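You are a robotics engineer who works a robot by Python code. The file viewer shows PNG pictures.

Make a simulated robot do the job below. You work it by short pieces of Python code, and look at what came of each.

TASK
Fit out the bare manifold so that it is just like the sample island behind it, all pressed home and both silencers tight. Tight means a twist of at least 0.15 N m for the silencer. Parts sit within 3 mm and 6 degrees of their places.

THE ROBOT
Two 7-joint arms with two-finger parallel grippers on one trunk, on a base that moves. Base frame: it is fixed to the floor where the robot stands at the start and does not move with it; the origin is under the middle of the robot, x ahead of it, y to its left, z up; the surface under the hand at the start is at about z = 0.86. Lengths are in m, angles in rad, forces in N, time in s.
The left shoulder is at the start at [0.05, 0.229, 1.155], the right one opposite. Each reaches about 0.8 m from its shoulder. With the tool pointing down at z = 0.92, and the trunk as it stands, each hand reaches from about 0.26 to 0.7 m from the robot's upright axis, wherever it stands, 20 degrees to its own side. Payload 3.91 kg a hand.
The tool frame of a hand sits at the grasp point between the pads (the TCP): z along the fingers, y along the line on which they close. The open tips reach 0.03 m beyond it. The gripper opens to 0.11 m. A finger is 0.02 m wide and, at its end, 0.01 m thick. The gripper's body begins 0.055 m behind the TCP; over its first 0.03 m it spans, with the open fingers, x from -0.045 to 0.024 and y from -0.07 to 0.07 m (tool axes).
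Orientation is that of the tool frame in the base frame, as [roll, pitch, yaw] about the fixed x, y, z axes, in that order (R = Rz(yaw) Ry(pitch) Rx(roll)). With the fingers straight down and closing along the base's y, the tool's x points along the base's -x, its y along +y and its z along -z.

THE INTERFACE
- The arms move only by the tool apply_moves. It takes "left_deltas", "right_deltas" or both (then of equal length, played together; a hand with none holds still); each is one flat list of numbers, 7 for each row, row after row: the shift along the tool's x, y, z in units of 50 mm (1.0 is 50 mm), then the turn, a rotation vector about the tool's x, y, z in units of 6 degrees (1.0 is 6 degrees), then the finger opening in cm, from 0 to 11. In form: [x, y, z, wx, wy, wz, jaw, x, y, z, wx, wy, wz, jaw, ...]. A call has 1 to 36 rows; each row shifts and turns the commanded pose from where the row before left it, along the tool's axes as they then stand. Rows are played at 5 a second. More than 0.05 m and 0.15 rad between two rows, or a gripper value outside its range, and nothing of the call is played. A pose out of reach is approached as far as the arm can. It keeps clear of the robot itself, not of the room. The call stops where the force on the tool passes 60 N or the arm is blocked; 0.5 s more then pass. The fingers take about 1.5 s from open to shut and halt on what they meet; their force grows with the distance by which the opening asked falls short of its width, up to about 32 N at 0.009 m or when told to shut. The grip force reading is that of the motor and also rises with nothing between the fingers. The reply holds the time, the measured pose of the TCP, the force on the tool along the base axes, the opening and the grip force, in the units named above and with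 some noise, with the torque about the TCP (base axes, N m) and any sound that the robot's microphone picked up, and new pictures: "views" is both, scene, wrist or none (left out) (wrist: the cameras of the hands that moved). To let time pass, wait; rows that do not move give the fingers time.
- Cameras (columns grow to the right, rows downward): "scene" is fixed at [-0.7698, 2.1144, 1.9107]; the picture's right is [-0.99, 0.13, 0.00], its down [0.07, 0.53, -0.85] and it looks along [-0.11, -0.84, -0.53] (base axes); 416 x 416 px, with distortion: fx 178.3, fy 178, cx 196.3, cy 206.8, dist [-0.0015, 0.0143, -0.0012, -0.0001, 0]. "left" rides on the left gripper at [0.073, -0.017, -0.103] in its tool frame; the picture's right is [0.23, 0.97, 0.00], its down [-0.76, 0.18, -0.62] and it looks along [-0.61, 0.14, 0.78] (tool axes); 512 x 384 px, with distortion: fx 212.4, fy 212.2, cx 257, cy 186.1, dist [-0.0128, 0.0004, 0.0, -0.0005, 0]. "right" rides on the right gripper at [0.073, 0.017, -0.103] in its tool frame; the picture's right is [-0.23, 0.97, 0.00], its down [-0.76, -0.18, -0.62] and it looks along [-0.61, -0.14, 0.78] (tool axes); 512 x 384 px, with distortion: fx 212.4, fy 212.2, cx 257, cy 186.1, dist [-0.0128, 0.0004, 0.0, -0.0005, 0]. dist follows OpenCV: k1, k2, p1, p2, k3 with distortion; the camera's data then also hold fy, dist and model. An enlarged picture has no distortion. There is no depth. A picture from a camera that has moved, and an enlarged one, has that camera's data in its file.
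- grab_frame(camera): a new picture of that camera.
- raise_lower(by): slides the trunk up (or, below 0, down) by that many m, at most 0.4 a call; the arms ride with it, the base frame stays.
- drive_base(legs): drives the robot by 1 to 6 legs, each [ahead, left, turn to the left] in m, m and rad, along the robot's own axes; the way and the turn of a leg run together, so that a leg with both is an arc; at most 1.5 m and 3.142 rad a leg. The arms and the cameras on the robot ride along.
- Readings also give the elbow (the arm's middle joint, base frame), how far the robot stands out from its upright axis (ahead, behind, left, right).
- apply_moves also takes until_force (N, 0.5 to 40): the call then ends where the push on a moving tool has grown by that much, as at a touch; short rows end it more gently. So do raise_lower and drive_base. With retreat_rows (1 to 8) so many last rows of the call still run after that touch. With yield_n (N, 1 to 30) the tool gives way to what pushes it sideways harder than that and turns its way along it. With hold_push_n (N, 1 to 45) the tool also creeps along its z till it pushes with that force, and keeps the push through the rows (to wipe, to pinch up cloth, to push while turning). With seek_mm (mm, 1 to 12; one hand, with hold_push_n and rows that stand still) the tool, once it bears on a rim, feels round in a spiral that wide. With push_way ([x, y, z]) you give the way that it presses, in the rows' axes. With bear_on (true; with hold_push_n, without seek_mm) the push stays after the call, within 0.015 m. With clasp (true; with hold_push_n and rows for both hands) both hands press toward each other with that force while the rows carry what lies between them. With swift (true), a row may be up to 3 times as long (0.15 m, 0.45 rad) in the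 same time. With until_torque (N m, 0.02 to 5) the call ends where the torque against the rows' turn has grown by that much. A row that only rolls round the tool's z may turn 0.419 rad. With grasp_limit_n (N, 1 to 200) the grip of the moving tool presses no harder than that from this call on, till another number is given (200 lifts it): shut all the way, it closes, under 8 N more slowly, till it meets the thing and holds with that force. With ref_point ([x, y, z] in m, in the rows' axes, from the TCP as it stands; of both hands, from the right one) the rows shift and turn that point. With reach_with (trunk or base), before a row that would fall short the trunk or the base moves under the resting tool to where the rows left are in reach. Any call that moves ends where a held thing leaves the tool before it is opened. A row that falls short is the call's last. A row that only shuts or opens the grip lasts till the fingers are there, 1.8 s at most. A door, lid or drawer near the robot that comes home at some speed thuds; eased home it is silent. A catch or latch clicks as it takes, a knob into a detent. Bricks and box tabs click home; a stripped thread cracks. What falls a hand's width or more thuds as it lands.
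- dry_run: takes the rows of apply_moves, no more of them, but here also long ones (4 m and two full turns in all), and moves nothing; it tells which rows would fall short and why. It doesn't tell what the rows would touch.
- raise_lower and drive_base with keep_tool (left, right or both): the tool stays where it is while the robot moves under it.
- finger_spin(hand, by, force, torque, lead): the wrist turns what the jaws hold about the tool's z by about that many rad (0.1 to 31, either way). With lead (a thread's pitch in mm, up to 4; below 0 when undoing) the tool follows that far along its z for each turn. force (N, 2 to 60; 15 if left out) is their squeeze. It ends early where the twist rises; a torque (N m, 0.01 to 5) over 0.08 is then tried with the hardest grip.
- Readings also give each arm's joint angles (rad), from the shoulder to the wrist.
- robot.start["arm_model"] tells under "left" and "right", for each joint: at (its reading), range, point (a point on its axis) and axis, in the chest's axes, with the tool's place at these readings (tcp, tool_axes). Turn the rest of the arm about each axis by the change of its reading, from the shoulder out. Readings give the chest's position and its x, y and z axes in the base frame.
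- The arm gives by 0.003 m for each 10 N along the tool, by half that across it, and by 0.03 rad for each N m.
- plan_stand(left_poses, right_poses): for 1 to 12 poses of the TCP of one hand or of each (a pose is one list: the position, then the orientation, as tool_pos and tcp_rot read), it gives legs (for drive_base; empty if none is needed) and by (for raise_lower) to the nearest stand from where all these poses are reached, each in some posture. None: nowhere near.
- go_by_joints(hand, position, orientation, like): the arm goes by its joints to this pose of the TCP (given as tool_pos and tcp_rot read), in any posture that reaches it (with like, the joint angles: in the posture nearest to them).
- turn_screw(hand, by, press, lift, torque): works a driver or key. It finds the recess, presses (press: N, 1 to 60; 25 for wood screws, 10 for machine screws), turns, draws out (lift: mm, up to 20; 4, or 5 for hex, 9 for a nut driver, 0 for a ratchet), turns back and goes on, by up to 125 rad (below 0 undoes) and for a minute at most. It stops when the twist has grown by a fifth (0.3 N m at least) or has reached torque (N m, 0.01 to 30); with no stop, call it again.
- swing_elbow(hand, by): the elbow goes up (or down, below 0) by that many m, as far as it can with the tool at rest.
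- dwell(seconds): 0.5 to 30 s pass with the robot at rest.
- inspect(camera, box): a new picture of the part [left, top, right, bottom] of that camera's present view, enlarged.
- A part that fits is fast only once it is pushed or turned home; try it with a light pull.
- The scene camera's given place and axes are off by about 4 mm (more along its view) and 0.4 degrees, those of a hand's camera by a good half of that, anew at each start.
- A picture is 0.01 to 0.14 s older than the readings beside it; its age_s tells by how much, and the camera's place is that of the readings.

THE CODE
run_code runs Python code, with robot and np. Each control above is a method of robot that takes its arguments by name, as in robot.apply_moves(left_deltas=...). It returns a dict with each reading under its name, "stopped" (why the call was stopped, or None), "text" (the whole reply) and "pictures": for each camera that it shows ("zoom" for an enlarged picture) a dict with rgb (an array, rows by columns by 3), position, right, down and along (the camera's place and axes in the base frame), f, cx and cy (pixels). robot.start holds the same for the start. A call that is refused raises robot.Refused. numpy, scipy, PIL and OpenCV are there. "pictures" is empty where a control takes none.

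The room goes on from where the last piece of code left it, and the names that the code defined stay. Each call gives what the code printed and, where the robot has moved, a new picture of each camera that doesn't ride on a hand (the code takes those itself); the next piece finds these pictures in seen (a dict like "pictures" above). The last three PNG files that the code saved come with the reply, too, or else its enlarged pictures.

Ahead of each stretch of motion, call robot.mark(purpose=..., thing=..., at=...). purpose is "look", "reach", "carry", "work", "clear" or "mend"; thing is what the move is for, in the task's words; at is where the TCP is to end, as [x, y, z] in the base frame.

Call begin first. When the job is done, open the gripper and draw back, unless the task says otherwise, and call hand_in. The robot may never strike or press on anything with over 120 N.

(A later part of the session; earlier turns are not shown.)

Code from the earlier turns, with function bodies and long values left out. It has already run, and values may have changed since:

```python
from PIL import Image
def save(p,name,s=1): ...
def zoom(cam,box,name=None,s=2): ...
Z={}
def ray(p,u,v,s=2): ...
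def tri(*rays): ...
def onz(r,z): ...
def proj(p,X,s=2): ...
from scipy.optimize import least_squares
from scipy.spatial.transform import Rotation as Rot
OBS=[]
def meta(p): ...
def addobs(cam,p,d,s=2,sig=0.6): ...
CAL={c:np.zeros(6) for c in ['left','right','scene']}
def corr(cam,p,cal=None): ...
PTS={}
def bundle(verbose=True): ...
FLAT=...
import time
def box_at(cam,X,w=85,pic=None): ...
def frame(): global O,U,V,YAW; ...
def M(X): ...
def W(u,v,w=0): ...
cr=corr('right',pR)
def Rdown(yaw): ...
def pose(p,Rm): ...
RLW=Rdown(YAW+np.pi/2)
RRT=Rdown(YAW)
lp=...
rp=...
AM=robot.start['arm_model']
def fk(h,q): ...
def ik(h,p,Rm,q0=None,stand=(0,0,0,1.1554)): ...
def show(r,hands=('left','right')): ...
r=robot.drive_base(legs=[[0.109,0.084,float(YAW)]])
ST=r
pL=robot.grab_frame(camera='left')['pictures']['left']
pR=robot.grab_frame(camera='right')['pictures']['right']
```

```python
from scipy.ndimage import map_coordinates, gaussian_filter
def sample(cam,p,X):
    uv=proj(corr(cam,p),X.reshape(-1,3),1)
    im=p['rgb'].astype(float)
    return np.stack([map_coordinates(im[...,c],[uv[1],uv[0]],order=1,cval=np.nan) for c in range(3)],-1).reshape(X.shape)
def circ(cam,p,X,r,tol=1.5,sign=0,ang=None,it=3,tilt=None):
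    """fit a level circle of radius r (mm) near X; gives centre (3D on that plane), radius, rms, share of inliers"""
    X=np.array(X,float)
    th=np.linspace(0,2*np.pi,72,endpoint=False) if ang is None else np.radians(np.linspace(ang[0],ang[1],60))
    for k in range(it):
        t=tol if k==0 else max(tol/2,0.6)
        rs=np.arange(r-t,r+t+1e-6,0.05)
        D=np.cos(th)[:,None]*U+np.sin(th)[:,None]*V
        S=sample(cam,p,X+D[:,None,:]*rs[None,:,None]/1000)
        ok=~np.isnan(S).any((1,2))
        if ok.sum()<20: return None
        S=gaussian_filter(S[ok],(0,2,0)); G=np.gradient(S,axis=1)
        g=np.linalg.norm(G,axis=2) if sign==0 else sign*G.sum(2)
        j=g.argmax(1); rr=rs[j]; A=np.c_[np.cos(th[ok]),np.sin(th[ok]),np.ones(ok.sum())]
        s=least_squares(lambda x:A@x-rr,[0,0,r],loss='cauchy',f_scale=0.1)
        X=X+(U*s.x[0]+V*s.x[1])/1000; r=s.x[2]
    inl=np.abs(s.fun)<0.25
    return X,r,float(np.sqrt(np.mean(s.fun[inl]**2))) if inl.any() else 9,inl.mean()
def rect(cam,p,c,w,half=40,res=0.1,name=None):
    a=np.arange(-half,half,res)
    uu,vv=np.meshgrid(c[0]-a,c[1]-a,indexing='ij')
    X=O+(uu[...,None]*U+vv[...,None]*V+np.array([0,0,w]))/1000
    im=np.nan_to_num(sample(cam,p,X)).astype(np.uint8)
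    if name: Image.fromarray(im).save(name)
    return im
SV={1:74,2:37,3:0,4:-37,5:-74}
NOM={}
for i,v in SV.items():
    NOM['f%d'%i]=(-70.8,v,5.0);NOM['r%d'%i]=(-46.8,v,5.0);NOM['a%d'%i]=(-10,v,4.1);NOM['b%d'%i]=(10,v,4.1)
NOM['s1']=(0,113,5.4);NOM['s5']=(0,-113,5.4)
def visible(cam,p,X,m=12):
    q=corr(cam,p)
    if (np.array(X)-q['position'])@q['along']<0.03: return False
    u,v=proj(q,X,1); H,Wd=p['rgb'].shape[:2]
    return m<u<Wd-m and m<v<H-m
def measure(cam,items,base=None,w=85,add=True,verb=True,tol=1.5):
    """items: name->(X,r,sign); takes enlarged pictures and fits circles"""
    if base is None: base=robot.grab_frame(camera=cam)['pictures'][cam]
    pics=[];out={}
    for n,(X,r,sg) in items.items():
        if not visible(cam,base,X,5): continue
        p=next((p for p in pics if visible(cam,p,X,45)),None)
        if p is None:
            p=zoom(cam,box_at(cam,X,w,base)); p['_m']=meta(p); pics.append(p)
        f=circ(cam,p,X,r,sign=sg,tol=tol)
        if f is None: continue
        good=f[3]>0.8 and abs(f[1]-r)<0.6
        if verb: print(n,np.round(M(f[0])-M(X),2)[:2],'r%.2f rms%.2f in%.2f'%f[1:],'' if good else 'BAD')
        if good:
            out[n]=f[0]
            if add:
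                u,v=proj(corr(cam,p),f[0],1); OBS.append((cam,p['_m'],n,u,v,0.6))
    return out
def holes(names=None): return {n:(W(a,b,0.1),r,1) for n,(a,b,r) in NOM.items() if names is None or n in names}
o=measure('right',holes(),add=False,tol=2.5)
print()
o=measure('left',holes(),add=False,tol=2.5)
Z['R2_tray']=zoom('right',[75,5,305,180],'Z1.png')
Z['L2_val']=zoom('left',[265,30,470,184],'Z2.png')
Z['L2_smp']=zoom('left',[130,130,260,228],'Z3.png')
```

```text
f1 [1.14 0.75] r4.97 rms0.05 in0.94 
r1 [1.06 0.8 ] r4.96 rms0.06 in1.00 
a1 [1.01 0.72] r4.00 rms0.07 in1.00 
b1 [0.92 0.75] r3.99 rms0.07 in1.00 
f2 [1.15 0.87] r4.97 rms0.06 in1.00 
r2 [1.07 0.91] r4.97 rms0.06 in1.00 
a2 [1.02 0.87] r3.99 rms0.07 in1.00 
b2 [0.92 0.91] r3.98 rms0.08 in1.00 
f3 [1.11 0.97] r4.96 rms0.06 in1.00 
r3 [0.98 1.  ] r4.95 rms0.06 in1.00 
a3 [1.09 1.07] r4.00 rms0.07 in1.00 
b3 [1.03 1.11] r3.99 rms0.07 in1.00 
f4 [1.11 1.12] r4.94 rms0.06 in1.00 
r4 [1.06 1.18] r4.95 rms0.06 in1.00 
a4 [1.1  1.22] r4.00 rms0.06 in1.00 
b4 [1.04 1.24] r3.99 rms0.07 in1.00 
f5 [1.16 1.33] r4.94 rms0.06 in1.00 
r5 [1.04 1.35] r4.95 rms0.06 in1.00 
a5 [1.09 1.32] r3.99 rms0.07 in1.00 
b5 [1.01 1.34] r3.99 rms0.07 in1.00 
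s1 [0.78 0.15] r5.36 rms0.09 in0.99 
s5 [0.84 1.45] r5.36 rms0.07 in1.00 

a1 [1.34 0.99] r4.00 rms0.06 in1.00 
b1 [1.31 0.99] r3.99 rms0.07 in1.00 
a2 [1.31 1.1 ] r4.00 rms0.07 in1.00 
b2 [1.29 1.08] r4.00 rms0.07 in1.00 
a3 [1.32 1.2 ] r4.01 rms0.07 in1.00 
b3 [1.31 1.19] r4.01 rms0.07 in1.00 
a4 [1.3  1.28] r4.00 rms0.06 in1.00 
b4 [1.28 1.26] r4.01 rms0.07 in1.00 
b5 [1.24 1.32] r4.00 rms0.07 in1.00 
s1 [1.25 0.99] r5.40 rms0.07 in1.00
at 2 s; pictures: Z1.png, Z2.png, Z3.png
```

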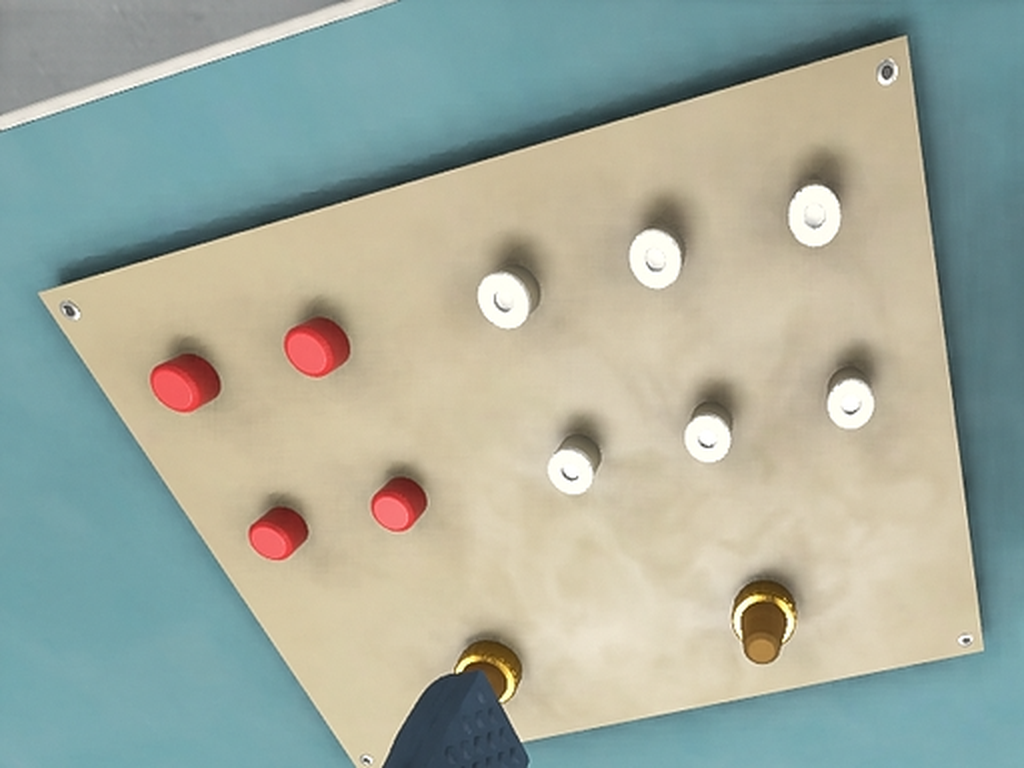

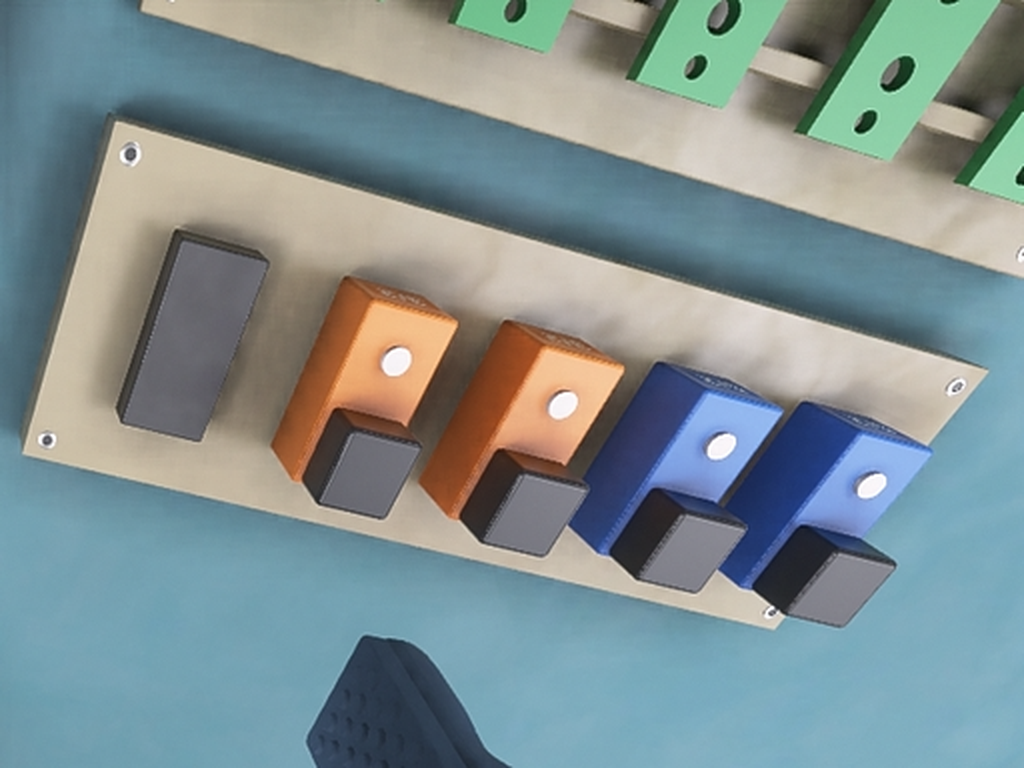

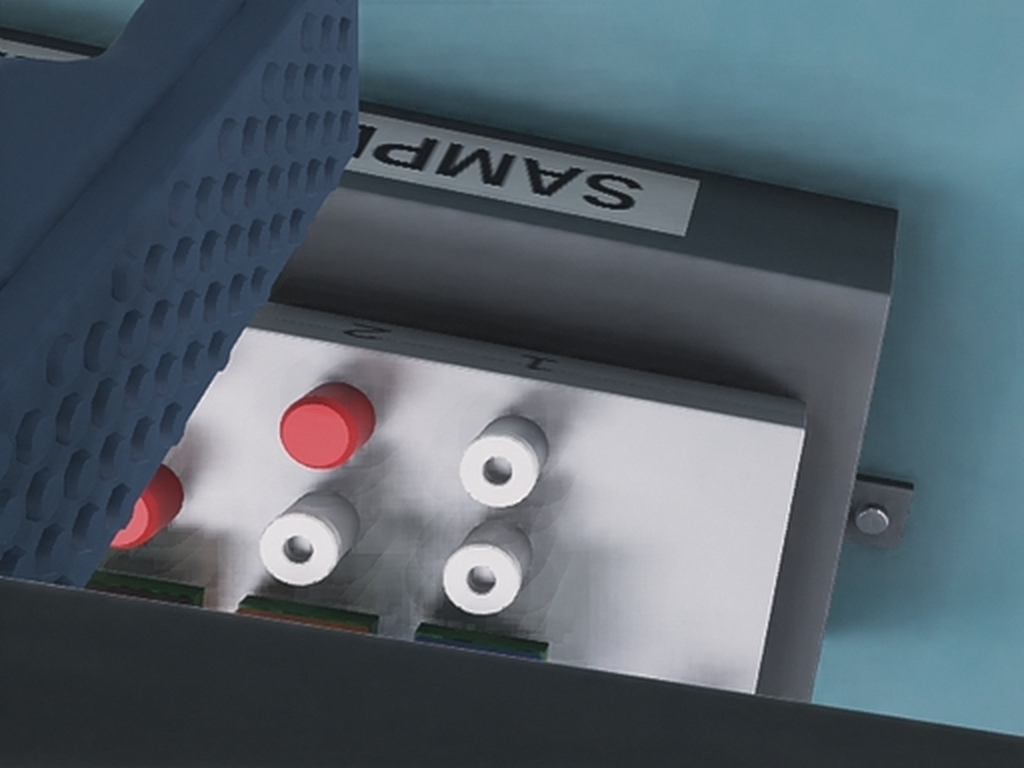

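```python
def tile(ps,name,s=1,cols=2):
    ims=[np.array(Image.fromarray(p['rgb'] if isinstance(p,dict) else p).resize((int(512*s),int(384*s)),Image.LANCZOS)) for p in ps]
    while len(ims)%cols: ims.append(ims[0]*0)
    Image.fromarray(np.vstack([np.hstack(ims[i:i+cols]) for i in range(0,len(ims),cols)])).save(name)
Z['Lf1']=zoom('left',[125,105,205,165]);Z['Lf2']=zoom('left',[310,145,390,205])
Z['Rf1']=zoom('right',[135,145,215,205]);Z['Rf2']=zoom('right',[320,105,400,165])
def bright(p): return (255*(p['rgb']/255.)**0.6).astype(np.uint8)
tile([bright(Z[k]) for k in ['Lf1','Lf2','Rf1','Rf2']],'Z1.png',1)
def toolpose(r,h): return np.array(r[h+'_tool_pos'],float),Rot.from_euler('xyz',r[h+'_tcp_rot']).as_matrix()
for h,p in (('left',pL),('right',pR)):
    P,Rm=toolpose(ST,h); print(h,Rm.T@(p['position']-P),[Rm.T@p[k] for k in ('right','down','along')])
p0=robot.start['pictures']; print(p0.keys())
for h,p in (('left',Z['L_man']),('right',Z['R_man'])):
    P,Rm=toolpose(robot.start,h); print(h,Rm.T@(p['position']-P),[Rm.T@p[k] for k in ('right','down','along')])
```

```text
left [ 0.0721 -0.0168 -0.1042] [array([ 0.2286,  0.9736, -0.0028]), array([-0.7621,  0.1771, -0.6227]), array([-0.6058,  0.1445,  0.7824])]
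right [ 0.0727  0.0185 -0.1036] [array([-0.2264,  0.974 ,  0.0009]), array([-0.7607, -0.1763, -0.6247]), array([-0.6083, -0.1421,  0.7808])]
dict_keys(['scene', 'right', 'left'])
left [ 0.0732 -0.0165 -0.1038] [array([0.2256, 0.9742, 0.001 ]), array([-0.7616,  0.177 , -0.6235]), array([-0.6076,  0.1399,  0.7819])]
right [ 0.0728  0.0174 -0.1037] [array([-0.2265,  0.974 ,  0.0024]), array([-0.7617, -0.1756, -0.6238]), array([-0.6072, -0.1431,  0.7816])]
at 2 s; pictures: Z1.png
```

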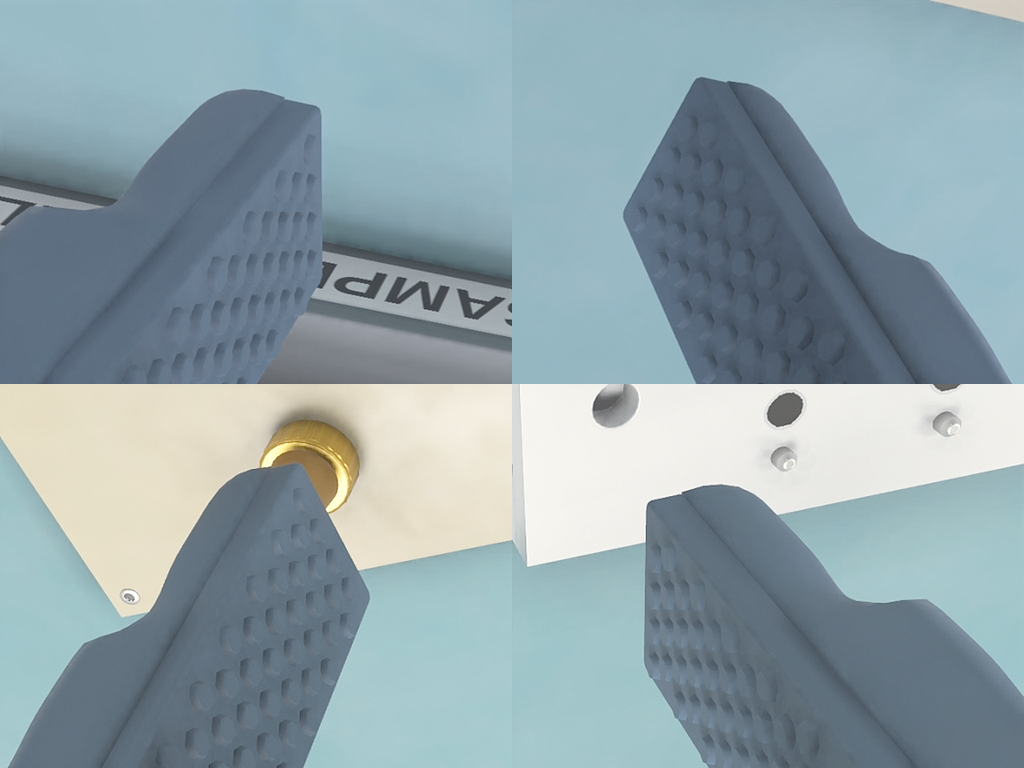

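```python
def mount(h):
    s=1 if h=='left' else -1
    a=np.arcsin(0.2272); el=np.arcsin(0.6236)
    right=np.array([s*np.sin(a),np.cos(a),0]); rad=np.array([np.cos(a),-s*np.sin(a),0])
    along=-rad*np.sin(el)+np.array([0,0,np.cos(el)]); down=np.cross(along,right)
    return rad*0.075+np.array([0,0,-0.1032]),np.c_[right,down,along]
def tool_from_pic(h,p):
    t,Rc=mount(h); Rm=np.array([p['right'],p['down'],p['along']],float).T
    U_,_,Vt=np.linalg.svd(Rm); Rm=U_@Vt
    Rt=Rm@Rc.T
    return np.array(p['position'])-Rt@t,Rt
for h,p,r in (('left',pL,ST),('right',pR,ST),('left',Z['L_man'],robot.start),('right',Z['R_man'],robot.start)):
    P,Rt=tool_from_pic(h,p); print(h,P,Rot.from_matrix(Rt).as_euler('xyz'),r[h+'_tool_pos'],r[h+'_tcp_rot'])
for a,b in ((pL,pR),(Z['L_man'],Z['R_man'])):
    P,Rt=tool_from_pic('left',a);Q,Rq=tool_from_pic('right',b); print(Rt.T@(Q-P),Rot.from_matrix(Rt.T@Rq).as_rotvec())
def intool(h,p,u,v,s=1,z=None,y=None,x=None,cal=True):
    P,Rt=tool_from_pic(h,p); o,d=ray(corr(h,p) if cal else p,u,v,s); o=Rt.T@(o-P); d=Rt.T@d
    k,val=(2,z) if z is not None else (1,y) if y is not None else (0,x)
    return (o+d*(val/1000-o[k])/d[k])*1000
FC={'Lf1':('left',[(321,108),(323,268)]),'Lf2':('left',[(699-512,76),(623-512,216)]),'Rf1':('right',[(300,463-384),(371,599-384)]),'Rf2':('right',[(646-512,503-384),(644-512,664-384)])}
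for k,(h,qs) in FC.items():
    for q in qs: print(k,intool(h,Z[k],*q,z=30),intool(h,Z[k],*q,z=30,cal=False))
```

```text
left [0.5873 0.1621 1.1275] [ 3.1397 -0.0007  2.9864] [0.5864, 0.1616, 1.1266] [-3.141, 0.001, 2.985]
right [ 0.4451 -0.1795  1.1079] [-3.141   0.0012  2.9858] [0.4444, -0.1808, 1.1074] [3.141, 0.0, 2.985]
left [0.4506 0.1569 1.1277] [-3.1412  0.0001  3.1415] [0.4508, 0.1566, 1.1271] [3.141, 0.0, -3.14]
right [ 0.364  -0.2036  1.1086] [-3.1408 -0.0003 -3.1414] [0.3638, -0.2038, 1.1081] [3.14, 0.0, 3.141]
[ 0.0876 -0.3595  0.0189] [ 0.0025 -0.0019  0.0006]
[ 0.0866 -0.3605  0.0192] [ 0.0004  0.0004 -0.0002]
Lf1 [  8.8975 -55.1763  30.    ] [  9.5019 -56.6529  30.    ]
Lf1 [ -9.4861 -55.0833  30.    ] [ -9.1182 -56.5775  30.    ]
Lf2 [ 9.0773 59.1399 30.    ] [ 9.6579 59.0078 30.    ]
Lf2 [-11.0359  59.2235  30.    ] [-10.7018  59.0923  30.    ]
Rf1 [  8.735  -55.3994  30.    ] [  7.9948 -54.0908  30.    ]
Rf1 [-11.2034 -55.4571  30.    ] [-11.742  -54.1279  30.    ]
Rf2 [ 8.6909 57.8796 30.    ] [ 8.0928 58.0521 30.    ]
Rf2 [-10.5936  57.9105  30.    ] [-10.9801  58.0929  30.    ]
at 2 s; pictures: none, as the robot has not moved
```

```python
for k in ['R2_tray','Rf1','Rf2']: print(Z[k]['position'],Z[k]['along'],Z[k]['age_s'])
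print(pR['position'],pR['along'])
n0=len(OBS)
o=measure('right',holes(),verb=False,tol=2.5); o2=measure('left',holes(),verb=False,tol=2.5)
# refine first-stand observations with circle fits as well
OLD=OBS[:n0]; NEW=OBS[n0:]
OBS=[o for o in OLD if not (o[0]!='scene' and o[2] in NOM)]+NEW
for cam,key in (('left','L_man'),('right','R_man')):
    p=Z[key]; m=meta(p)
    for n,(X,r,sg) in holes().items():
        if not visible(cam,p,X): continue
        f=circ(cam,p,X,r,sign=sg)
        if f and f[3]>0.85 and abs(f[1]-r)<.4: OBS.append((cam,m,n,*proj(corr(cam,p),f[0],1),0.4))
addobs('right',Z['R2_tray'],{'w0f':(815,215),'w1f':(656,258),'w2f':(504,299),'w0r':(851,402),'w1r':(708,436),'w2r':(571,469),'tt0f':(887,72),'tt0r':(965,639),'tt1f':(70,310),'sil0':(761,648),
  'p0f':(310,350),'p1f':(174,386),'p0r':(393,510),'p1r':(270,540)})
addobs('right',Z['R_tray'],{'p0f':(329,286),'p1f':(174,298),'p0r':(377,442),'p1r':(235,451)})
addobs('left',Z['L2_val'],{'vt0f':(130,154),'vt0r':(47,440),'vt4f':(956,386),'vt4r':(771,612),'v1btn':(397,361),'v2btn':(563,405),'v3btn':(721,446),'v4btn':(872,485),'g1q':(696,67),'g2q':(866,122),'g2b':(898,74)} if False else
 {'vt0f':(130,154),'vt0r':(47,440),'vt4f':(956,386),'vt4r':(771,612),'v1btn':(397,361),'v2btn':(563,405),'v3btn':(721,446),'v4btn':(872,485)})
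FOBS=[]
for k,(h,qs) in FC.items():
    sy=-1 if k.endswith('1') else 1
    for q,sx in zip(qs,(1,-1)): FOBS.append((h,meta(Z[k]),sx,sy,q))
VIEW={}; FING=np.array([.0097,.0567,.030]); ST0=np.zeros(4)
def vkey(cam,p): return (cam,)+tuple(np.round(p['position'],4))+tuple(np.round(p['along'],4))
K0={vkey('left',Z['L_man']),vkey('right',Z['R_man']),vkey('scene',Z['S_man'])}
def corr_all(cam,p,cal,vw=None,s0=None):
    q=corr(cam,p,cal)
    Rm=np.c_[q['right'],q['down'],q['along']]; pos=q['position']
    if vw is not None:
        Rm=Rot.from_rotvec(vw[3:]).as_matrix()@Rm; pos=pos+vw[:3]
    if s0 is not None:
        Rz=Rot.from_rotvec([0,0,s0[3]]).as_matrix(); Rm=Rz@Rm; pos=Rz@pos+s0[:3]
    q['position']=pos; q['right'],q['down'],q['along']=Rm.T
    return q
from scipy.sparse import lil_matrix
def bundle(verbose=True):
    global O,U,V,YAW,FING,ST0
    cams=['left','right','scene']
    seen_={}
    for o in OBS: seen_.setdefault(o[2],set()).add(vkey(o[0],o[1]))
    free=[n for n in sorted(seen_) if n not in NOM and len(seen_[n])>=2]
    for n in free:
        if n not in PTS: PTS[n]=tri(*[ray(corr(o[0],o[1]),o[3],o[4],1) for o in OBS if o[2]==n])[0]
    use=[o for o in OBS if o[2] in NOM or o[2] in free]
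    views=sorted({vkey(o[0],o[1]) for o in use}); vi={k:i for i,k in enumerate(views)}
    names=list(NOM)+free; ni={n:i for i,n in enumerate(names)}
    nomuv=np.array([NOM[n][:2] for n in NOM])/1000
    # normalised observations
    G={}
    for o in use:
        p=o[1]; assert 'dist' not in p
        G.setdefault(vkey(o[0],p),[o[0],p,[]])[2].append((ni[o[2]],(o[3]-p['cx'])/p['f'],(o[4]-p['cy'])/p['f'],o[5]/p['f']))
    for g in G.values(): g[2]=np.array(g[2])
    iv=29; ip=iv+6*len(views)
    def res(x):
        yw=x[21]; Uu=np.array([np.cos(yw),np.sin(yw),0]);Vv=np.array([-np.sin(yw),np.cos(yw),0])
        P=np.vstack([x[18:21]+nomuv[:,:1]*Uu+nomuv[:,1:]*Vv+[0,0,.0001],x[ip:].reshape(-1,3)]); r=[]
        for k,(cam,p,a) in G.items():
            ci=cams.index(cam); q=corr_all(cam,p,x[ci*6:ci*6+6],x[iv+6*vi[k]:iv+6*vi[k]+6],x[25:29] if k in K0 else None)
            D=P[a[:,0].astype(int)]-q['position']; zc=D@q['along']
            r+= [(D@q['right']/zc-a[:,1])/a[:,3],(D@q['down']/zc-a[:,2])/a[:,3]]
        for h,p,sx,sy,uv in FOBS:
            t,Rc=mount(h); c=x[cams.index(h)*6:][:6]
            D=(Rc@Rot.from_rotvec(c[3:]).as_matrix()).T@(x[22:25]*[sx,sy,1]-t-Rc@c[:3])
            r.append((D[:2]/D[2]*p['f']+[p['cx'],p['cy']]-uv)/2.5)
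        r.append(x[:18]/np.array(([.002]*3+[.004]*3)*2+[.004]*3+[.006]*3))
        r.append([(x[24]-.030)/.0007]); r.append(x[25:29]/[.002,.002,.0005,.003])
        r.append((x[iv:ip].reshape(-1,6)/([.0003]*3+[.001]*3)).ravel())
        for grp in FLAT:
            zs=P[[ni[n] for n in grp if n in ni],2]
            if len(zs)>1: r.append((zs-zs.mean())/0.0002)
        return np.concatenate(r)
    x0=np.concatenate([CAL[c] for c in cams]+[O,[YAW],FING,ST0]+[VIEW.get(k,np.zeros(6)) for k in views]+[PTS[n] for n in free])
    s=least_squares(res,x0,loss='soft_l1',x_scale=1e-3,max_nfev=15)
    x=s.x
    for i,c in enumerate(cams): CAL[c]=x[i*6:i*6+6]
    O=x[18:21];YAW=x[21];U=np.array([np.cos(YAW),np.sin(YAW),0]);V=np.array([-np.sin(YAW),np.cos(YAW),0]);FING=x[22:25];ST0=x[25:29]
    for k in views: VIEW[k]=x[iv+6*vi[k]:iv+6*vi[k]+6]
    for j,n in enumerate(free): PTS[n]=x[ip+3*j:ip+3*j+3]
    if verbose:
        sd=np.sqrt(np.diag(np.linalg.inv(s.jac.T@s.jac)))
        print('rms',np.sqrt(np.mean(s.fun**2)))
        for i,c in enumerate(cams[:2]): print(c,np.round(CAL[c]*1000,2),np.round(sd[i*6:i*6+6]*1000,2))
        print('O',O,np.degrees(YAW),np.round(sd[18:22]*1000,2),'FING',FING,'ST0',ST0)
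        for k in views[-12:]: print(k[0],np.round(k[1:4],3),np.round(VIEW[k]*1000,2))
    return s
FLAT.append(['p0f','p1f','p0r','p1r']);FLAT.append(['v%dbtn'%i for i in range(1,5)])
t=time.time();s=bundle();print(time.time()-t)
for n in sorted(PTS):
    if n not in NOM: print(n,np.round(M(PTS[n]),1),end='; ')
```

```text
[ 0.3755 -0.1513  1.211 ] [ 0.5788 -0.2348 -0.7809] 0.031
[ 0.3755 -0.1513  1.211 ] [ 0.5788 -0.2348 -0.7809] 0.031
[ 0.3755 -0.1513  1.211 ] [ 0.5788 -0.2348 -0.7809] 0.031
[ 0.3755 -0.1513  1.211 ] [ 0.5788 -0.2348 -0.7809]
rms 0.4830201106710921
left [-1.03 -0.11  1.76  1.96  0.95  0.11] [0.32 0.68 1.89 2.08 1.59 1.19]
right [-2.69 -0.24 -2.33  0.3   1.15  1.57] [0.29 0.63 1.92 1.44 1.38 1.28]
O [0.5334 0.028  0.8932] -9.052975002315732 [1.06 0.81 1.73 1.46] FING [0.0097 0.0566 0.0294] ST0 [ 0.0006  0.0011 -0.      0.    ]
left [0.378 0.14  1.231] [0.02 0.33 0.17 0.85 0.01 0.21]
left [0.512 0.156 1.231] [-0.14  0.73  0.02  0.04  0.57  0.09]
right [ 0.291 -0.186  1.212] [ 0.02 -0.16 -0.2  -0.24 -0.01 -0.82]
right [ 0.376 -0.151  1.211] [ 0.05 -0.6   0.1   0.16  0.02  0.73]
scene [-0.77   2.114  1.911] [-0.01 -0.01  0.01  0.13 -0.11 -0.07]
1.5418260097503662
blk_fl [  6.7 227.9   4. ]; blk_fr [  8.4 201.4   3.4]; c1f [-86.8 134.7   0. ]; c1r [ 36.1 134.4   0. ]; c5f [ -86.5 -134.2   -0. ]; c5r [  36.4 -134.7    0.1]; g0a [-94.9 220.8  -5.7]; g0b [-74.9 220.9  -5.6]; g0p [-106.2  220.9   -5.6]; g0q [-63.2 220.9  -5.6]; g1a [-94.8 269.7  -5.6]; g1b [-74.7 269.9  -5.6]; g1p [-106.3  269.8   -5.6]; g1q [-63.4 269.7  -5.6]; g2a [-94.9 324.6  -5.6]; g2b [-74.7 324.9  -5.6]; g2p [-106.2  324.8   -5.6]; g2q [-63.4 324.5  -5.6]; g3a [-95.  379.4  -5.6]; g3b [-74.7 379.4  -5.6]; g3p [-106.2  379.2   -5.6]; g3q [-63.2 379.7  -5.6]; g4a [-94.8 434.1  -5.6]; g4b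 [-74.8 433.9  -5.6]; g4p [-106.1  434.2   -5.6]; g4q [-63.3 434.4  -5.6]; gt0f [-122.7  181.9  -21.2]; gt4f [-122.4  466.9  -21.2]; gt4r [-46.5 467.2 -21.2]; p0f [ -94.4 -380.1   -7.3]; p0r [ -39.  -380.1   -7.3]; p1f [ -94.5 -430.5   -7.3]; p1r [ -39.  -430.7   -7.3]; pa1 [-21.4  74.1   2.2]; pa2 [-21.5  37.2   1.7]; pa3 [-21.3   0.1   1.9]; pb1 [21.9 74.1  2. ]; pb2 [21.5 37.1  2. ]; s1_fl [ 39.4 281.8  37.7]; s1_fr [ 38.7 258.3  38.8]; s1_rl [ 60.8 281.5  38.9]; sil0 [  34.2 -259.3   15.5]; tt0f [-122.6 -181.7  -18.3]; tt0r [  67.9 -182.   -17.8]; tt1f [-122.5 -456.   -17.5]; v1_fl [  6.7 282.7  20.2]; v1_fr [  7.4 255.7  19.2]; v1btn [ 20.8 269.6  22.6]; v2btn [ 21.2 324.3  22.6]; v3btn [ 21.  379.3  22.6]; v4btn [ 20.9 434.3  22.6]; vt0f [ -7.9 181.9  -9.5]; vt0r [ 78.  181.8  -9.5]; vt4f [ -7.8 467.2  -9.5]; vt4r [ 78.4 467.   -9.4]; w0f [ -95.  -209.6    0.5]; w0r [ -40.6 -209.6    0.5]; w1f [ -95.  -259.3    0.5]; w1r [ -40.6 -259.     0.5]; w2f [ -95.1 -308.9    0.5]; w2r [ -40.6 -308.8    0.5];
at 2 s; pictures: 056_zoom.png, 057_zoom.png, 058_zoom.png
```

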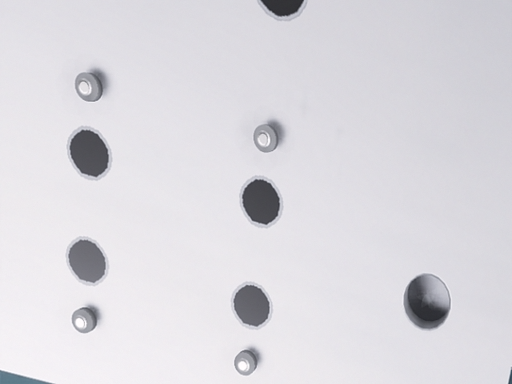

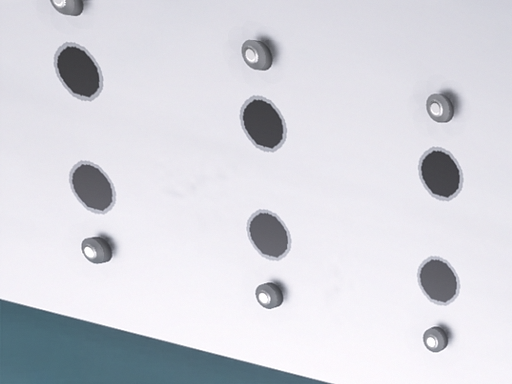

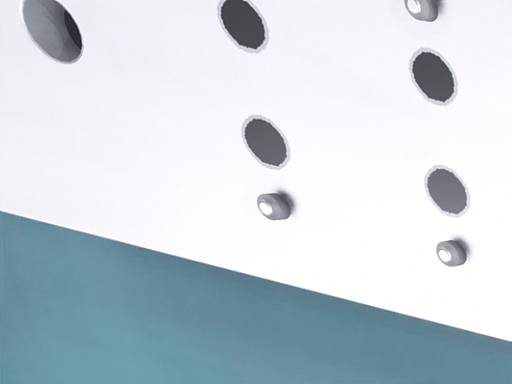

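```python
from scipy.spatial.transform import Slerp
CMD={}; JAW={'left':11.0,'right':11.0}
for h,p in (('left',pL),('right',pR)):
    P,Rt=tool_from_pic(h,p); P2,_=toolpose(ST,h); CMD[h]=((P+P2)/2,Rdown(-0.156))
def TIP(u,v,w): return W(u,v,w+30)
def RR(): return Rdown(YAW)
def RL(): return Rdown(YAW+np.pi/2)
def fillet(pts,rad):
    pts=[np.array(p,float) for p in pts]; out=[pts[0]]
    for i in range(1,len(pts)-1):
        a,b,c=pts[i-1:i+2]; r=rad[i-1] if hasattr(rad,'__len__') else rad
        la,lc=np.linalg.norm(a-b),np.linalg.norm(c-b)
        ra=min(r,np.linalg.norm(out[-1]-b)); rc=min(r,lc*(0.5 if i<len(pts)-2 else 1))
        A=b+(a-b)/la*ra; C=b+(c-b)/lc*rc
        for t in np.linspace(0,1,25): out.append((1-t)**2*A+2*t*(1-t)*b+t*t*C)
    out.append(pts[-1]); out=np.array(out)
    d=np.r_[0,np.cumsum(np.linalg.norm(np.diff(out,axis=0),axis=1))]
    s=np.linspace(0,d[-1],400)
    return np.c_[[np.interp(s,d,out[:,k]) for k in range(3)]].T,s
def sm(x): x=np.clip(x,0,1); return x*x*(3-2*x)
def plan(h,pts,Rend=None,jaw=None,rad=0.03,span=(0,1),jspan=None,vmax=0.04,acc=0.009,v0=None):
    P0,R0=CMD[h]; Rend=R0 if Rend is None else Rend; j0=JAW[h]; jaw=j0 if jaw is None else jaw
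    X,s=fillet([P0]+list(pts),rad); f=s/s[-1]
    rv=Rot.from_matrix(R0.T@Rend).as_rotvec(); fr=sm((f-span[0])/(span[1]-span[0]))
    js=span if jspan is None else jspan; fj=np.clip((f-js[0])/(js[1]-js[0]),0,1)
    ds=s[1]-s[0]; dang=np.gradient(fr)*np.linalg.norm(rv)
    v=np.minimum(vmax,0.135*ds/np.maximum(dang,1e-9))
    T=np.gradient(X,axis=0)/ds; kap=np.linalg.norm(np.gradient(T,axis=0),axis=1)/ds
    v=np.minimum(v,np.sqrt(1.3*acc/np.maximum(kap,1e-6)))
    if v0 is not None: v=np.where(s<v0[0],np.minimum(v,v0[1]),v)
    v[0]=v[-1]=0.0015
    for i in range(1,len(v)): v[i]=min(v[i],np.sqrt(v[i-1]**2+2*acc*ds))
    for i in range(len(v)-2,-1,-1): v[i]=min(v[i],np.sqrt(v[i+1]**2+2*acc*0.7*ds))
    t=np.r_[0,np.cumsum(ds/((v[1:]+v[:-1])/2))]; N=max(1,int(np.ceil(t[-1])))
    k=np.interp(np.linspace(0,t[-1],N+1)[1:],t,np.arange(len(t))); I=np.arange(len(t))
    return [(np.array([np.interp(a,I,X[:,c]) for c in range(3)]),R0@Rot.from_rotvec(rv*np.interp(a,I,fr)).as_matrix(),j0+(jaw-j0)*np.interp(a,I,fj)) for a in k]
def torows(h,poses):
    P,Rm=CMD[h]; rows=[]
    for Q,Rq,j in poses:
        rows+=list(Rm.T@(Q-P)/0.05)+list(Rot.from_matrix(Rm.T@Rq).as_rotvec()/np.radians(6))+[j]; P,Rm=Q,Rq
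    return [float(round(x,5)) for x in rows]
LOG=[]
def run(h,poses,quiet=False,**kw):
    global ST
    r=robot.apply_moves(**{h+'_deltas':torows(h,poses)},**kw); ST=r; LOG.append(r['text'])
    CMD[h]=poses[-1][:2]; JAW[h]=poses[-1][2]
    P,Rm=toolpose(r,h)
    if not quiet:
        show(r,[h]); print('  rows',len(poses),'meas-cmd',np.round(M(P)-M(CMD[h][0]),2),np.round(Rot.from_matrix(Rm@CMD[h][1].T).as_rotvec()*1000,1))
        extra=[l for l in r['text'].split('\n') if not l.startswith(('clock','left_','right_','trunk','robot x','stands','chest'))]
        if extra: print('  ',extra)
    return r
def dry(h,poses): return robot.dry_run(**{h+'_deltas':torows(h,poses)})['text']
tgt=TIP(34.3,-259.3,35)
ps=plan('right',[TIP(34.3,-259.3,110),tgt],RR(),jaw=3.6,rad=0.07)
print(len(ps),dry('right',ps))
robot.mark(purpose='reach',thing='silencer',at=[float(x) for x in TIP(34.3,-259.3,-16)])
r=run('right',ps)
pR=robot.grab_frame(camera='right')['pictures']['right']; save(pR,'R.png',2)
print(M(tool_from_pic('right',pR)[0]))
Z['R3']=zoom('right',box_at('right',W(34.3,-259.3,5),130,pR),'Z1.png')
```

```text
13 every row is in reach
t 5.0 stopped: None
right tip [  32.64 -260.41   34.98] rot [-3.141, -0.001, 2.987] F [0.0, -0.3, 0.1] T [0.02, 0.01, -0.03] open 0.036 gf 0.0
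  rows 13 meas-cmd [-1.63 -1.1  -0.02] [-0.4  1.1  3.4]
   ["right joints allow a turn about the tool's z of: [5.236, -0.698]"]
[  33.7625 -260.116    65.1729]
at 5 s; pictures: scene, R.png, Z1.png
```

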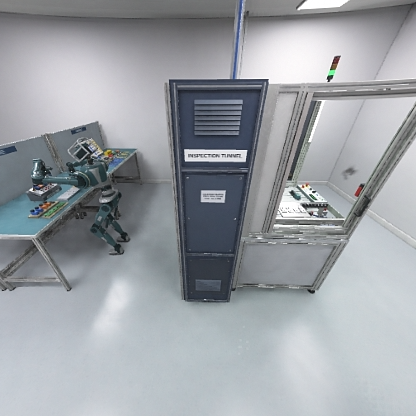

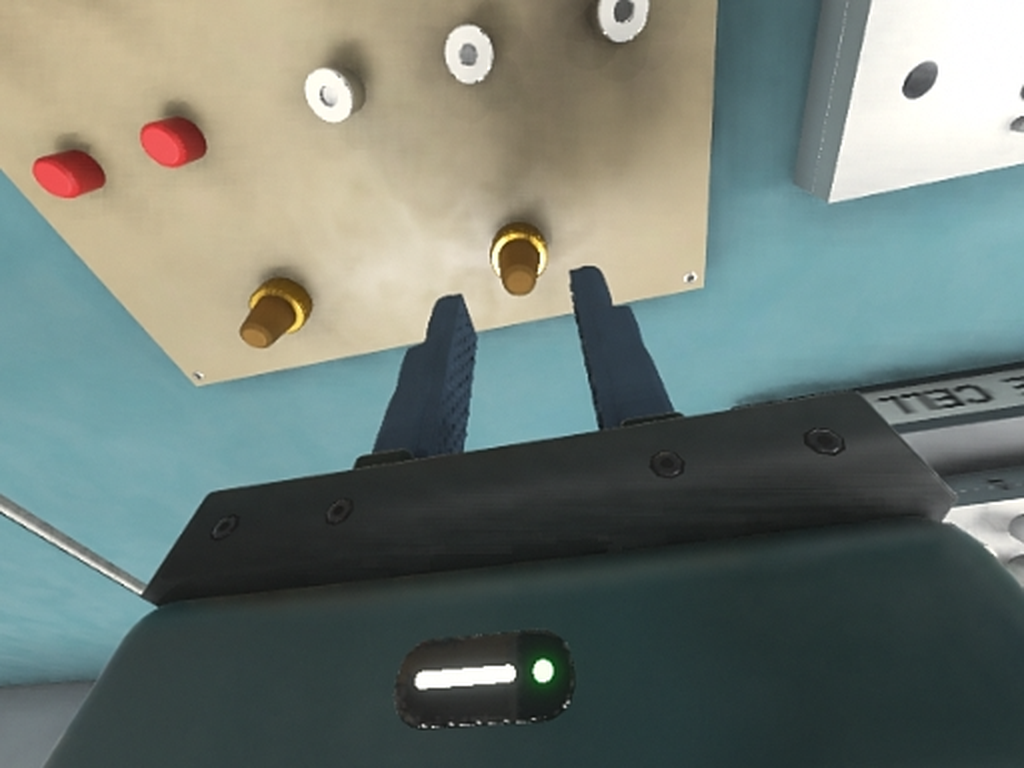

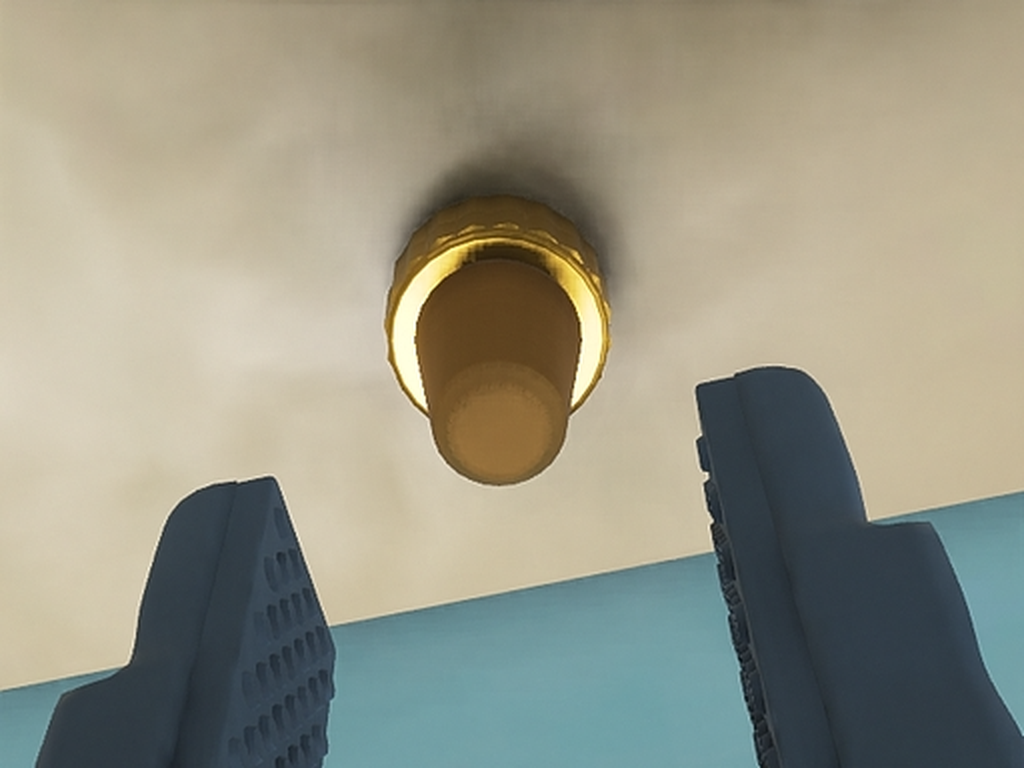

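```python
import inspect as _i
FOBS=[(h,p,sx,sy,q,.055) for (h,p,sx,sy,q) in FOBS]
m=meta(Z['R3'])
FOBS+=[('right',m,1,-1,(274/2,477/2),.018),('right',m,-1,-1,(336/2,655/2),.018),('right',m,1,1,(696/2,384/2),.018)]
FING=np.array([.0097,.0016,.0294])
def bundle(verbose=True):
    global O,U,V,YAW,FING,ST0
    cams=['left','right','scene']
    seen_={}
    for o in OBS: seen_.setdefault(o[2],set()).add(vkey(o[0],o[1]))
    free=[n for n in sorted(seen_) if n not in NOM and len(seen_[n])>=2]
    for n in free:
        if n not in PTS: PTS[n]=tri(*[ray(corr(o[0],o[1]),o[3],o[4],1) for o in OBS if o[2]==n])[0]
    use=[o for o in OBS if o[2] in NOM or o[2] in free]
    views=list(dict.fromkeys(vkey(o[0],o[1]) for o in use)); vi={k:i for i,k in enumerate(views)}
    names=list(NOM)+free; ni={n:i for i,n in enumerate(names)}
    nomuv=np.array([NOM[n][:2] for n in NOM])/1000
    G={}
    for o in use:
        p=o[1]; assert 'dist' not in p
        G.setdefault(vkey(o[0],p),[o[0],p,[]])[2].append((ni[o[2]],(o[3]-p['cx'])/p['f'],(o[4]-p['cy'])/p['f'],max(o[5]/p['f'],4e-4 if o[0]!='scene' else 0)))
    for g in G.values(): g[2]=np.array(g[2])
    iv=29; ip=iv+6*len(views); MT={h:mount(h) for h in cams[:2]}
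    def res(x):
        yw=x[21]; Uu=np.array([np.cos(yw),np.sin(yw),0]);Vv=np.array([-np.sin(yw),np.cos(yw),0])
        P=np.vstack([x[18:21]+nomuv[:,:1]*Uu+nomuv[:,1:]*Vv+[0,0,.0001],x[ip:].reshape(-1,3)]); r=[]
        for k,(cam,p,a) in G.items():
            ci=cams.index(cam); q=corr_all(cam,p,x[ci*6:ci*6+6],x[iv+6*vi[k]:iv+6*vi[k]+6],x[25:29] if k in K0 else None)
            D=P[a[:,0].astype(int)]-q['position']; zc=D@q['along']
            r+= [(D@q['right']/zc-a[:,1])/a[:,3],(D@q['down']/zc-a[:,2])/a[:,3]]
        CC={h:(MT[h][1]@Rot.from_rotvec(x[i*6+3:i*6+6]).as_matrix(),MT[h][0]+MT[h][1]@x[i*6:i*6+3]) for i,h in enumerate(cams[:2])}
        for h,p,sx,sy,uv,ho in FOBS:
            D=CC[h][0].T@((x[22:25]+[0,ho,0])*[sx,sy,1]-CC[h][1])
            r.append((D[:2]/D[2]-(np.array(uv)-[p['cx'],p['cy']])/p['f'])/0.0018)
        r.append(x[:18]/np.array(([.002]*3+[.004]*3)*2+[.004]*3+[.006]*3))
        r.append([(x[24]-.030)/.0007]); r.append(x[25:29]/[.002,.002,.0005,.003])
        r.append((x[iv:ip].reshape(-1,6)/([.0004]*3+[.0012]*3)).ravel())
        for grp in FLAT:
            zs=P[[ni[n] for n in grp if n in ni],2]
            if len(zs)>1: r.append((zs-zs.mean())/0.0002)
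        return np.concatenate(r)
    x0=np.concatenate([CAL[c] for c in cams]+[O,[YAW],FING,ST0]+[VIEW.get(k,np.zeros(6)) for k in views]+[PTS[n] for n in free])
    s=least_squares(res,x0,loss='soft_l1',x_scale=1e-3,max_nfev=12)
    x=s.x
    for i,c in enumerate(cams): CAL[c]=x[i*6:i*6+6]
    O=x[18:21];YAW=x[21];U=np.array([np.cos(YAW),np.sin(YAW),0]);V=np.array([-np.sin(YAW),np.cos(YAW),0]);FING=x[22:25];ST0=x[25:29]
    for k in views: VIEW[k]=x[iv+6*vi[k]:iv+6*vi[k]+6]
    for j,n in enumerate(free): PTS[n]=x[ip+3*j:ip+3*j+3]
    if verbose:
        sd=np.sqrt(np.diag(np.linalg.inv(s.jac.T@s.jac)))
        print('rms',np.sqrt(np.mean(s.fun**2)))
        for i,c in enumerate(cams[:2]): print(c,np.round(CAL[c]*1000,2),np.round(sd[i*6:i*6+6]*1000,2))
        print('O',O,np.degrees(YAW),np.round(sd[18:22]*1000,2),'FING',FING,'ST0',ST0)
        for k in views[-6:]: print(k[0],np.round(k[1:4],3),np.round(VIEW[k]*1000,2))
    return s
it=holes(['s5','b5'])
for n in ['w0r','w1r','w2r']: it[n]=(PTS[n],3.0,0)
for n in ['tt0r']: it[n]=(PTS[n],3.3,0)
o=measure('right',it,base=pR,w=110)
Z['R3b']=zoom('right',[0,40,200,190],'Z2.png')
rect('right',Z['R3'],(34.3,-259.3),-9.5,half=20,res=0.05,name='Z1.png');
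```

```text
s5 [-0.93 -2.1 ] r5.37 rms0.09 in0.96 
w1r [ 0.21 -1.63] r2.93 rms0.03 in0.93 
w2r [ 0.25 -1.22] r2.92 rms0.07 in0.82 
tt0r [-0.58 -1.03] r2.23 rms0.12 in0.67 BAD
at 5 s; pictures: Z2.png, Z1.png
```

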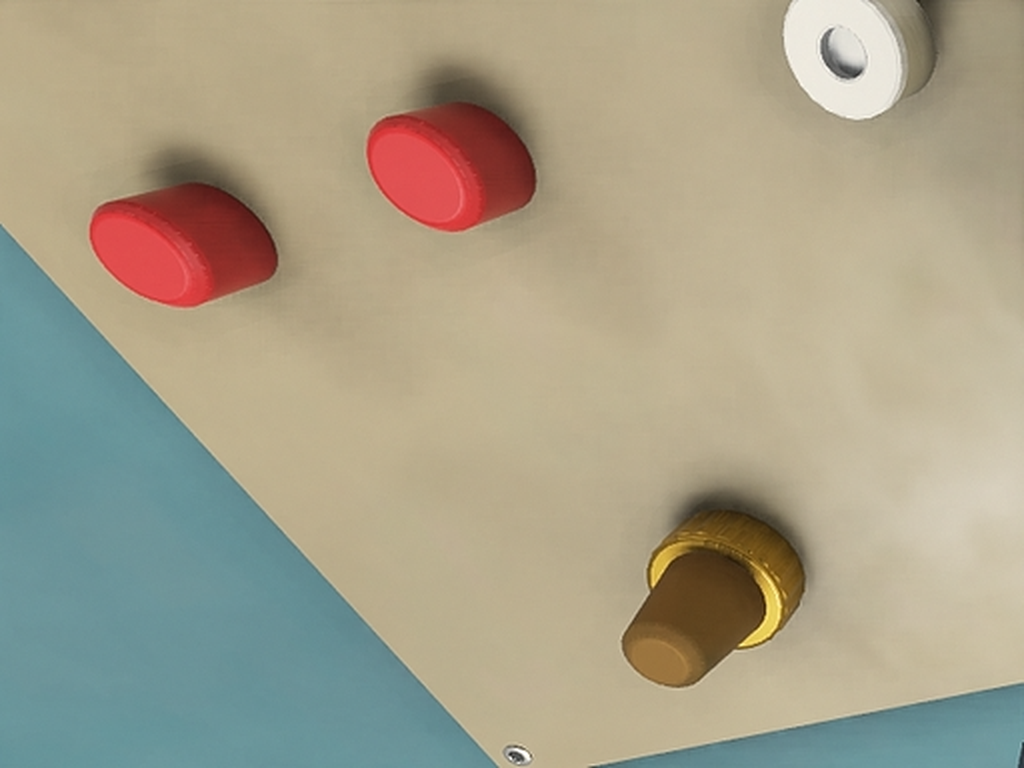

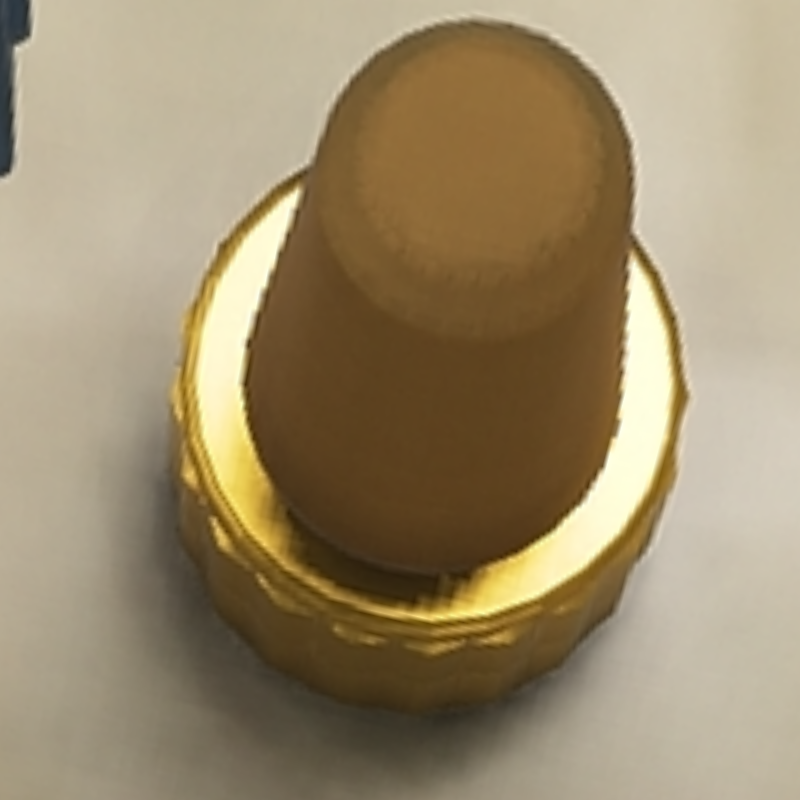

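```python
addobs('right',Z['R3b'],{'p0r':(419,175),'p1r':(140,252),'sil1':(660,661),'tt1r':(516,755)},sig=1.2)
addobs('right',Z['R3'],{'sil0':(499,431)},sig=1.2)
addobs('right',Z['R_tray'],{'sil1':(417,644)})
addobs('right',Z['Rf1'],{'tt1r':(130,596-384)},s=1,sig=1.5)
p=zoom('right',box_at('right',PTS['tt0r'],60,pR),'Z1.png')
f=circ('right',p,PTS['tt0r'],2.0,tol=1.5); print(f,M(f[0]))
FLAT.append(['sil0','sil1']); FLAT[5].append('tt1r')
s=bundle()
for n in sorted(PTS):
    if n[:2] in('si','tt','p0','p1','w0','w1','w2'): print(n,np.round(M(PTS[n]),1),end='; ')
print()
for w in (-10,-8,-6):
    print(w,[ (np.round(M(f[0]),2),np.round(f[1:],2)) for f in [circ('right',Z['R3'],W(34.3,-260.5,w),11.8,sign=-1,tol=1.5,ang=(50,130)),circ('right',Z['R3'],W(34.3,-260.5,w),9.4,sign=1,tol=1.5,ang=(70,290))]])
f=circ('right',Z['R3'],W(34.3,-260.5,-17.5),12.8,sign=0,tol=1.5,ang=(125,235)); print(np.round(M(f[0]),2),f[1:])
print(M(tool_from_pic('right',pR)[0]))
```

```text
(array([ 0.5711, -0.1633,  0.8754]), np.float64(2.2168976112551313), 0.10676279959624294, np.float64(0.6666666666666666)) [  67.3245 -183.0179  -17.8152]
rms 0.5533641047491531
left [-1.    0.1   1.97  2.34  0.72  0.19] [0.32 0.89 1.34 2.22 1.63 1.24]
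right [-2.67  0.05 -2.37  0.55  1.19  2.01] [0.26 0.86 1.35 1.52 1.38 1.27]
O [0.5333 0.0279 0.8932] -9.075049810596733 [0.71 0.72 1.5  1.46] FING [0.0098 0.0013 0.0288] ST0 [ 0.0004  0.001  -0.      0.0001]
left [0.378 0.14  1.231] [0.01 0.28 0.31 0.93 0.04 0.12]
right [ 0.291 -0.186  1.212] [-0.02 -0.23 -0.35 -0.61 -0.01 -0.57]
scene [-0.77   2.114  1.911] [-0.01  0.01  0.02  0.17 -0.15 -0.03]
right [ 0.376 -0.151  1.211] [-0.11 -0.68 -0.08 -0.05  0.44  0.76]
left [0.512 0.156 1.231] [-0.3   0.66  0.09  0.02  0.75  0.04]
right [ 0.457 -0.206  1.062] [ 0.46  1.03  0.45  0.91 -0.51 -0.26]
p0f [ -94.4 -379.7   -6.4]; p0r [ -39.6 -379.9   -6.3]; p1f [ -94.5 -430.2   -6.4]; p1r [ -39.7 -430.2   -6.3]; sil0 [  35.  -259.5   15. ]; sil1 [  35.  -379.    14.9]; tt0f [-122.7 -181.8  -17.4]; tt0r [  67.6 -181.8  -17.4]; tt1f [-122.4 -456.4  -17.4]; tt1r [  66.7 -454.8  -17.5]; w0f [ -94.8 -209.7    0.1]; w0r [ -40.4 -209.6    0.1]; w1f [ -94.9 -259.4    0.1]; w1r [ -39.8 -259.3    0.1]; w2f [ -95.  -309.1    0.1]; w2r [ -39.6 -308.8    0. ]; 
-10 [(array([  35.85, -260.97,  -10.  ]), array([11.99,  0.04,  0.98])), (array([  33.76, -260.36,  -10.  ]), array([9.35, 0.11, 0.47]))]
-8 [(array([  35.  , -260.83,   -8.  ]), array([11.89,  0.04,  0.98])), (array([  34.89, -260.63,   -8.  ]), array([9.42, 0.06, 0.65]))]
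-6 [(array([  34.15, -260.65,   -6.  ]), array([11.75,  0.04,  0.98])), (array([  34.03, -260.46,   -6.  ]), array([9.31, 0.07, 0.67]))]
[  34.26 -260.46  -17.5 ] (np.float64(12.569982987762604), 0.07473536133191663, np.float64(0.7833333333333333))
[  33.9219 -259.9824   65.2   ]
at 5 s; pictures: Z1.png
```

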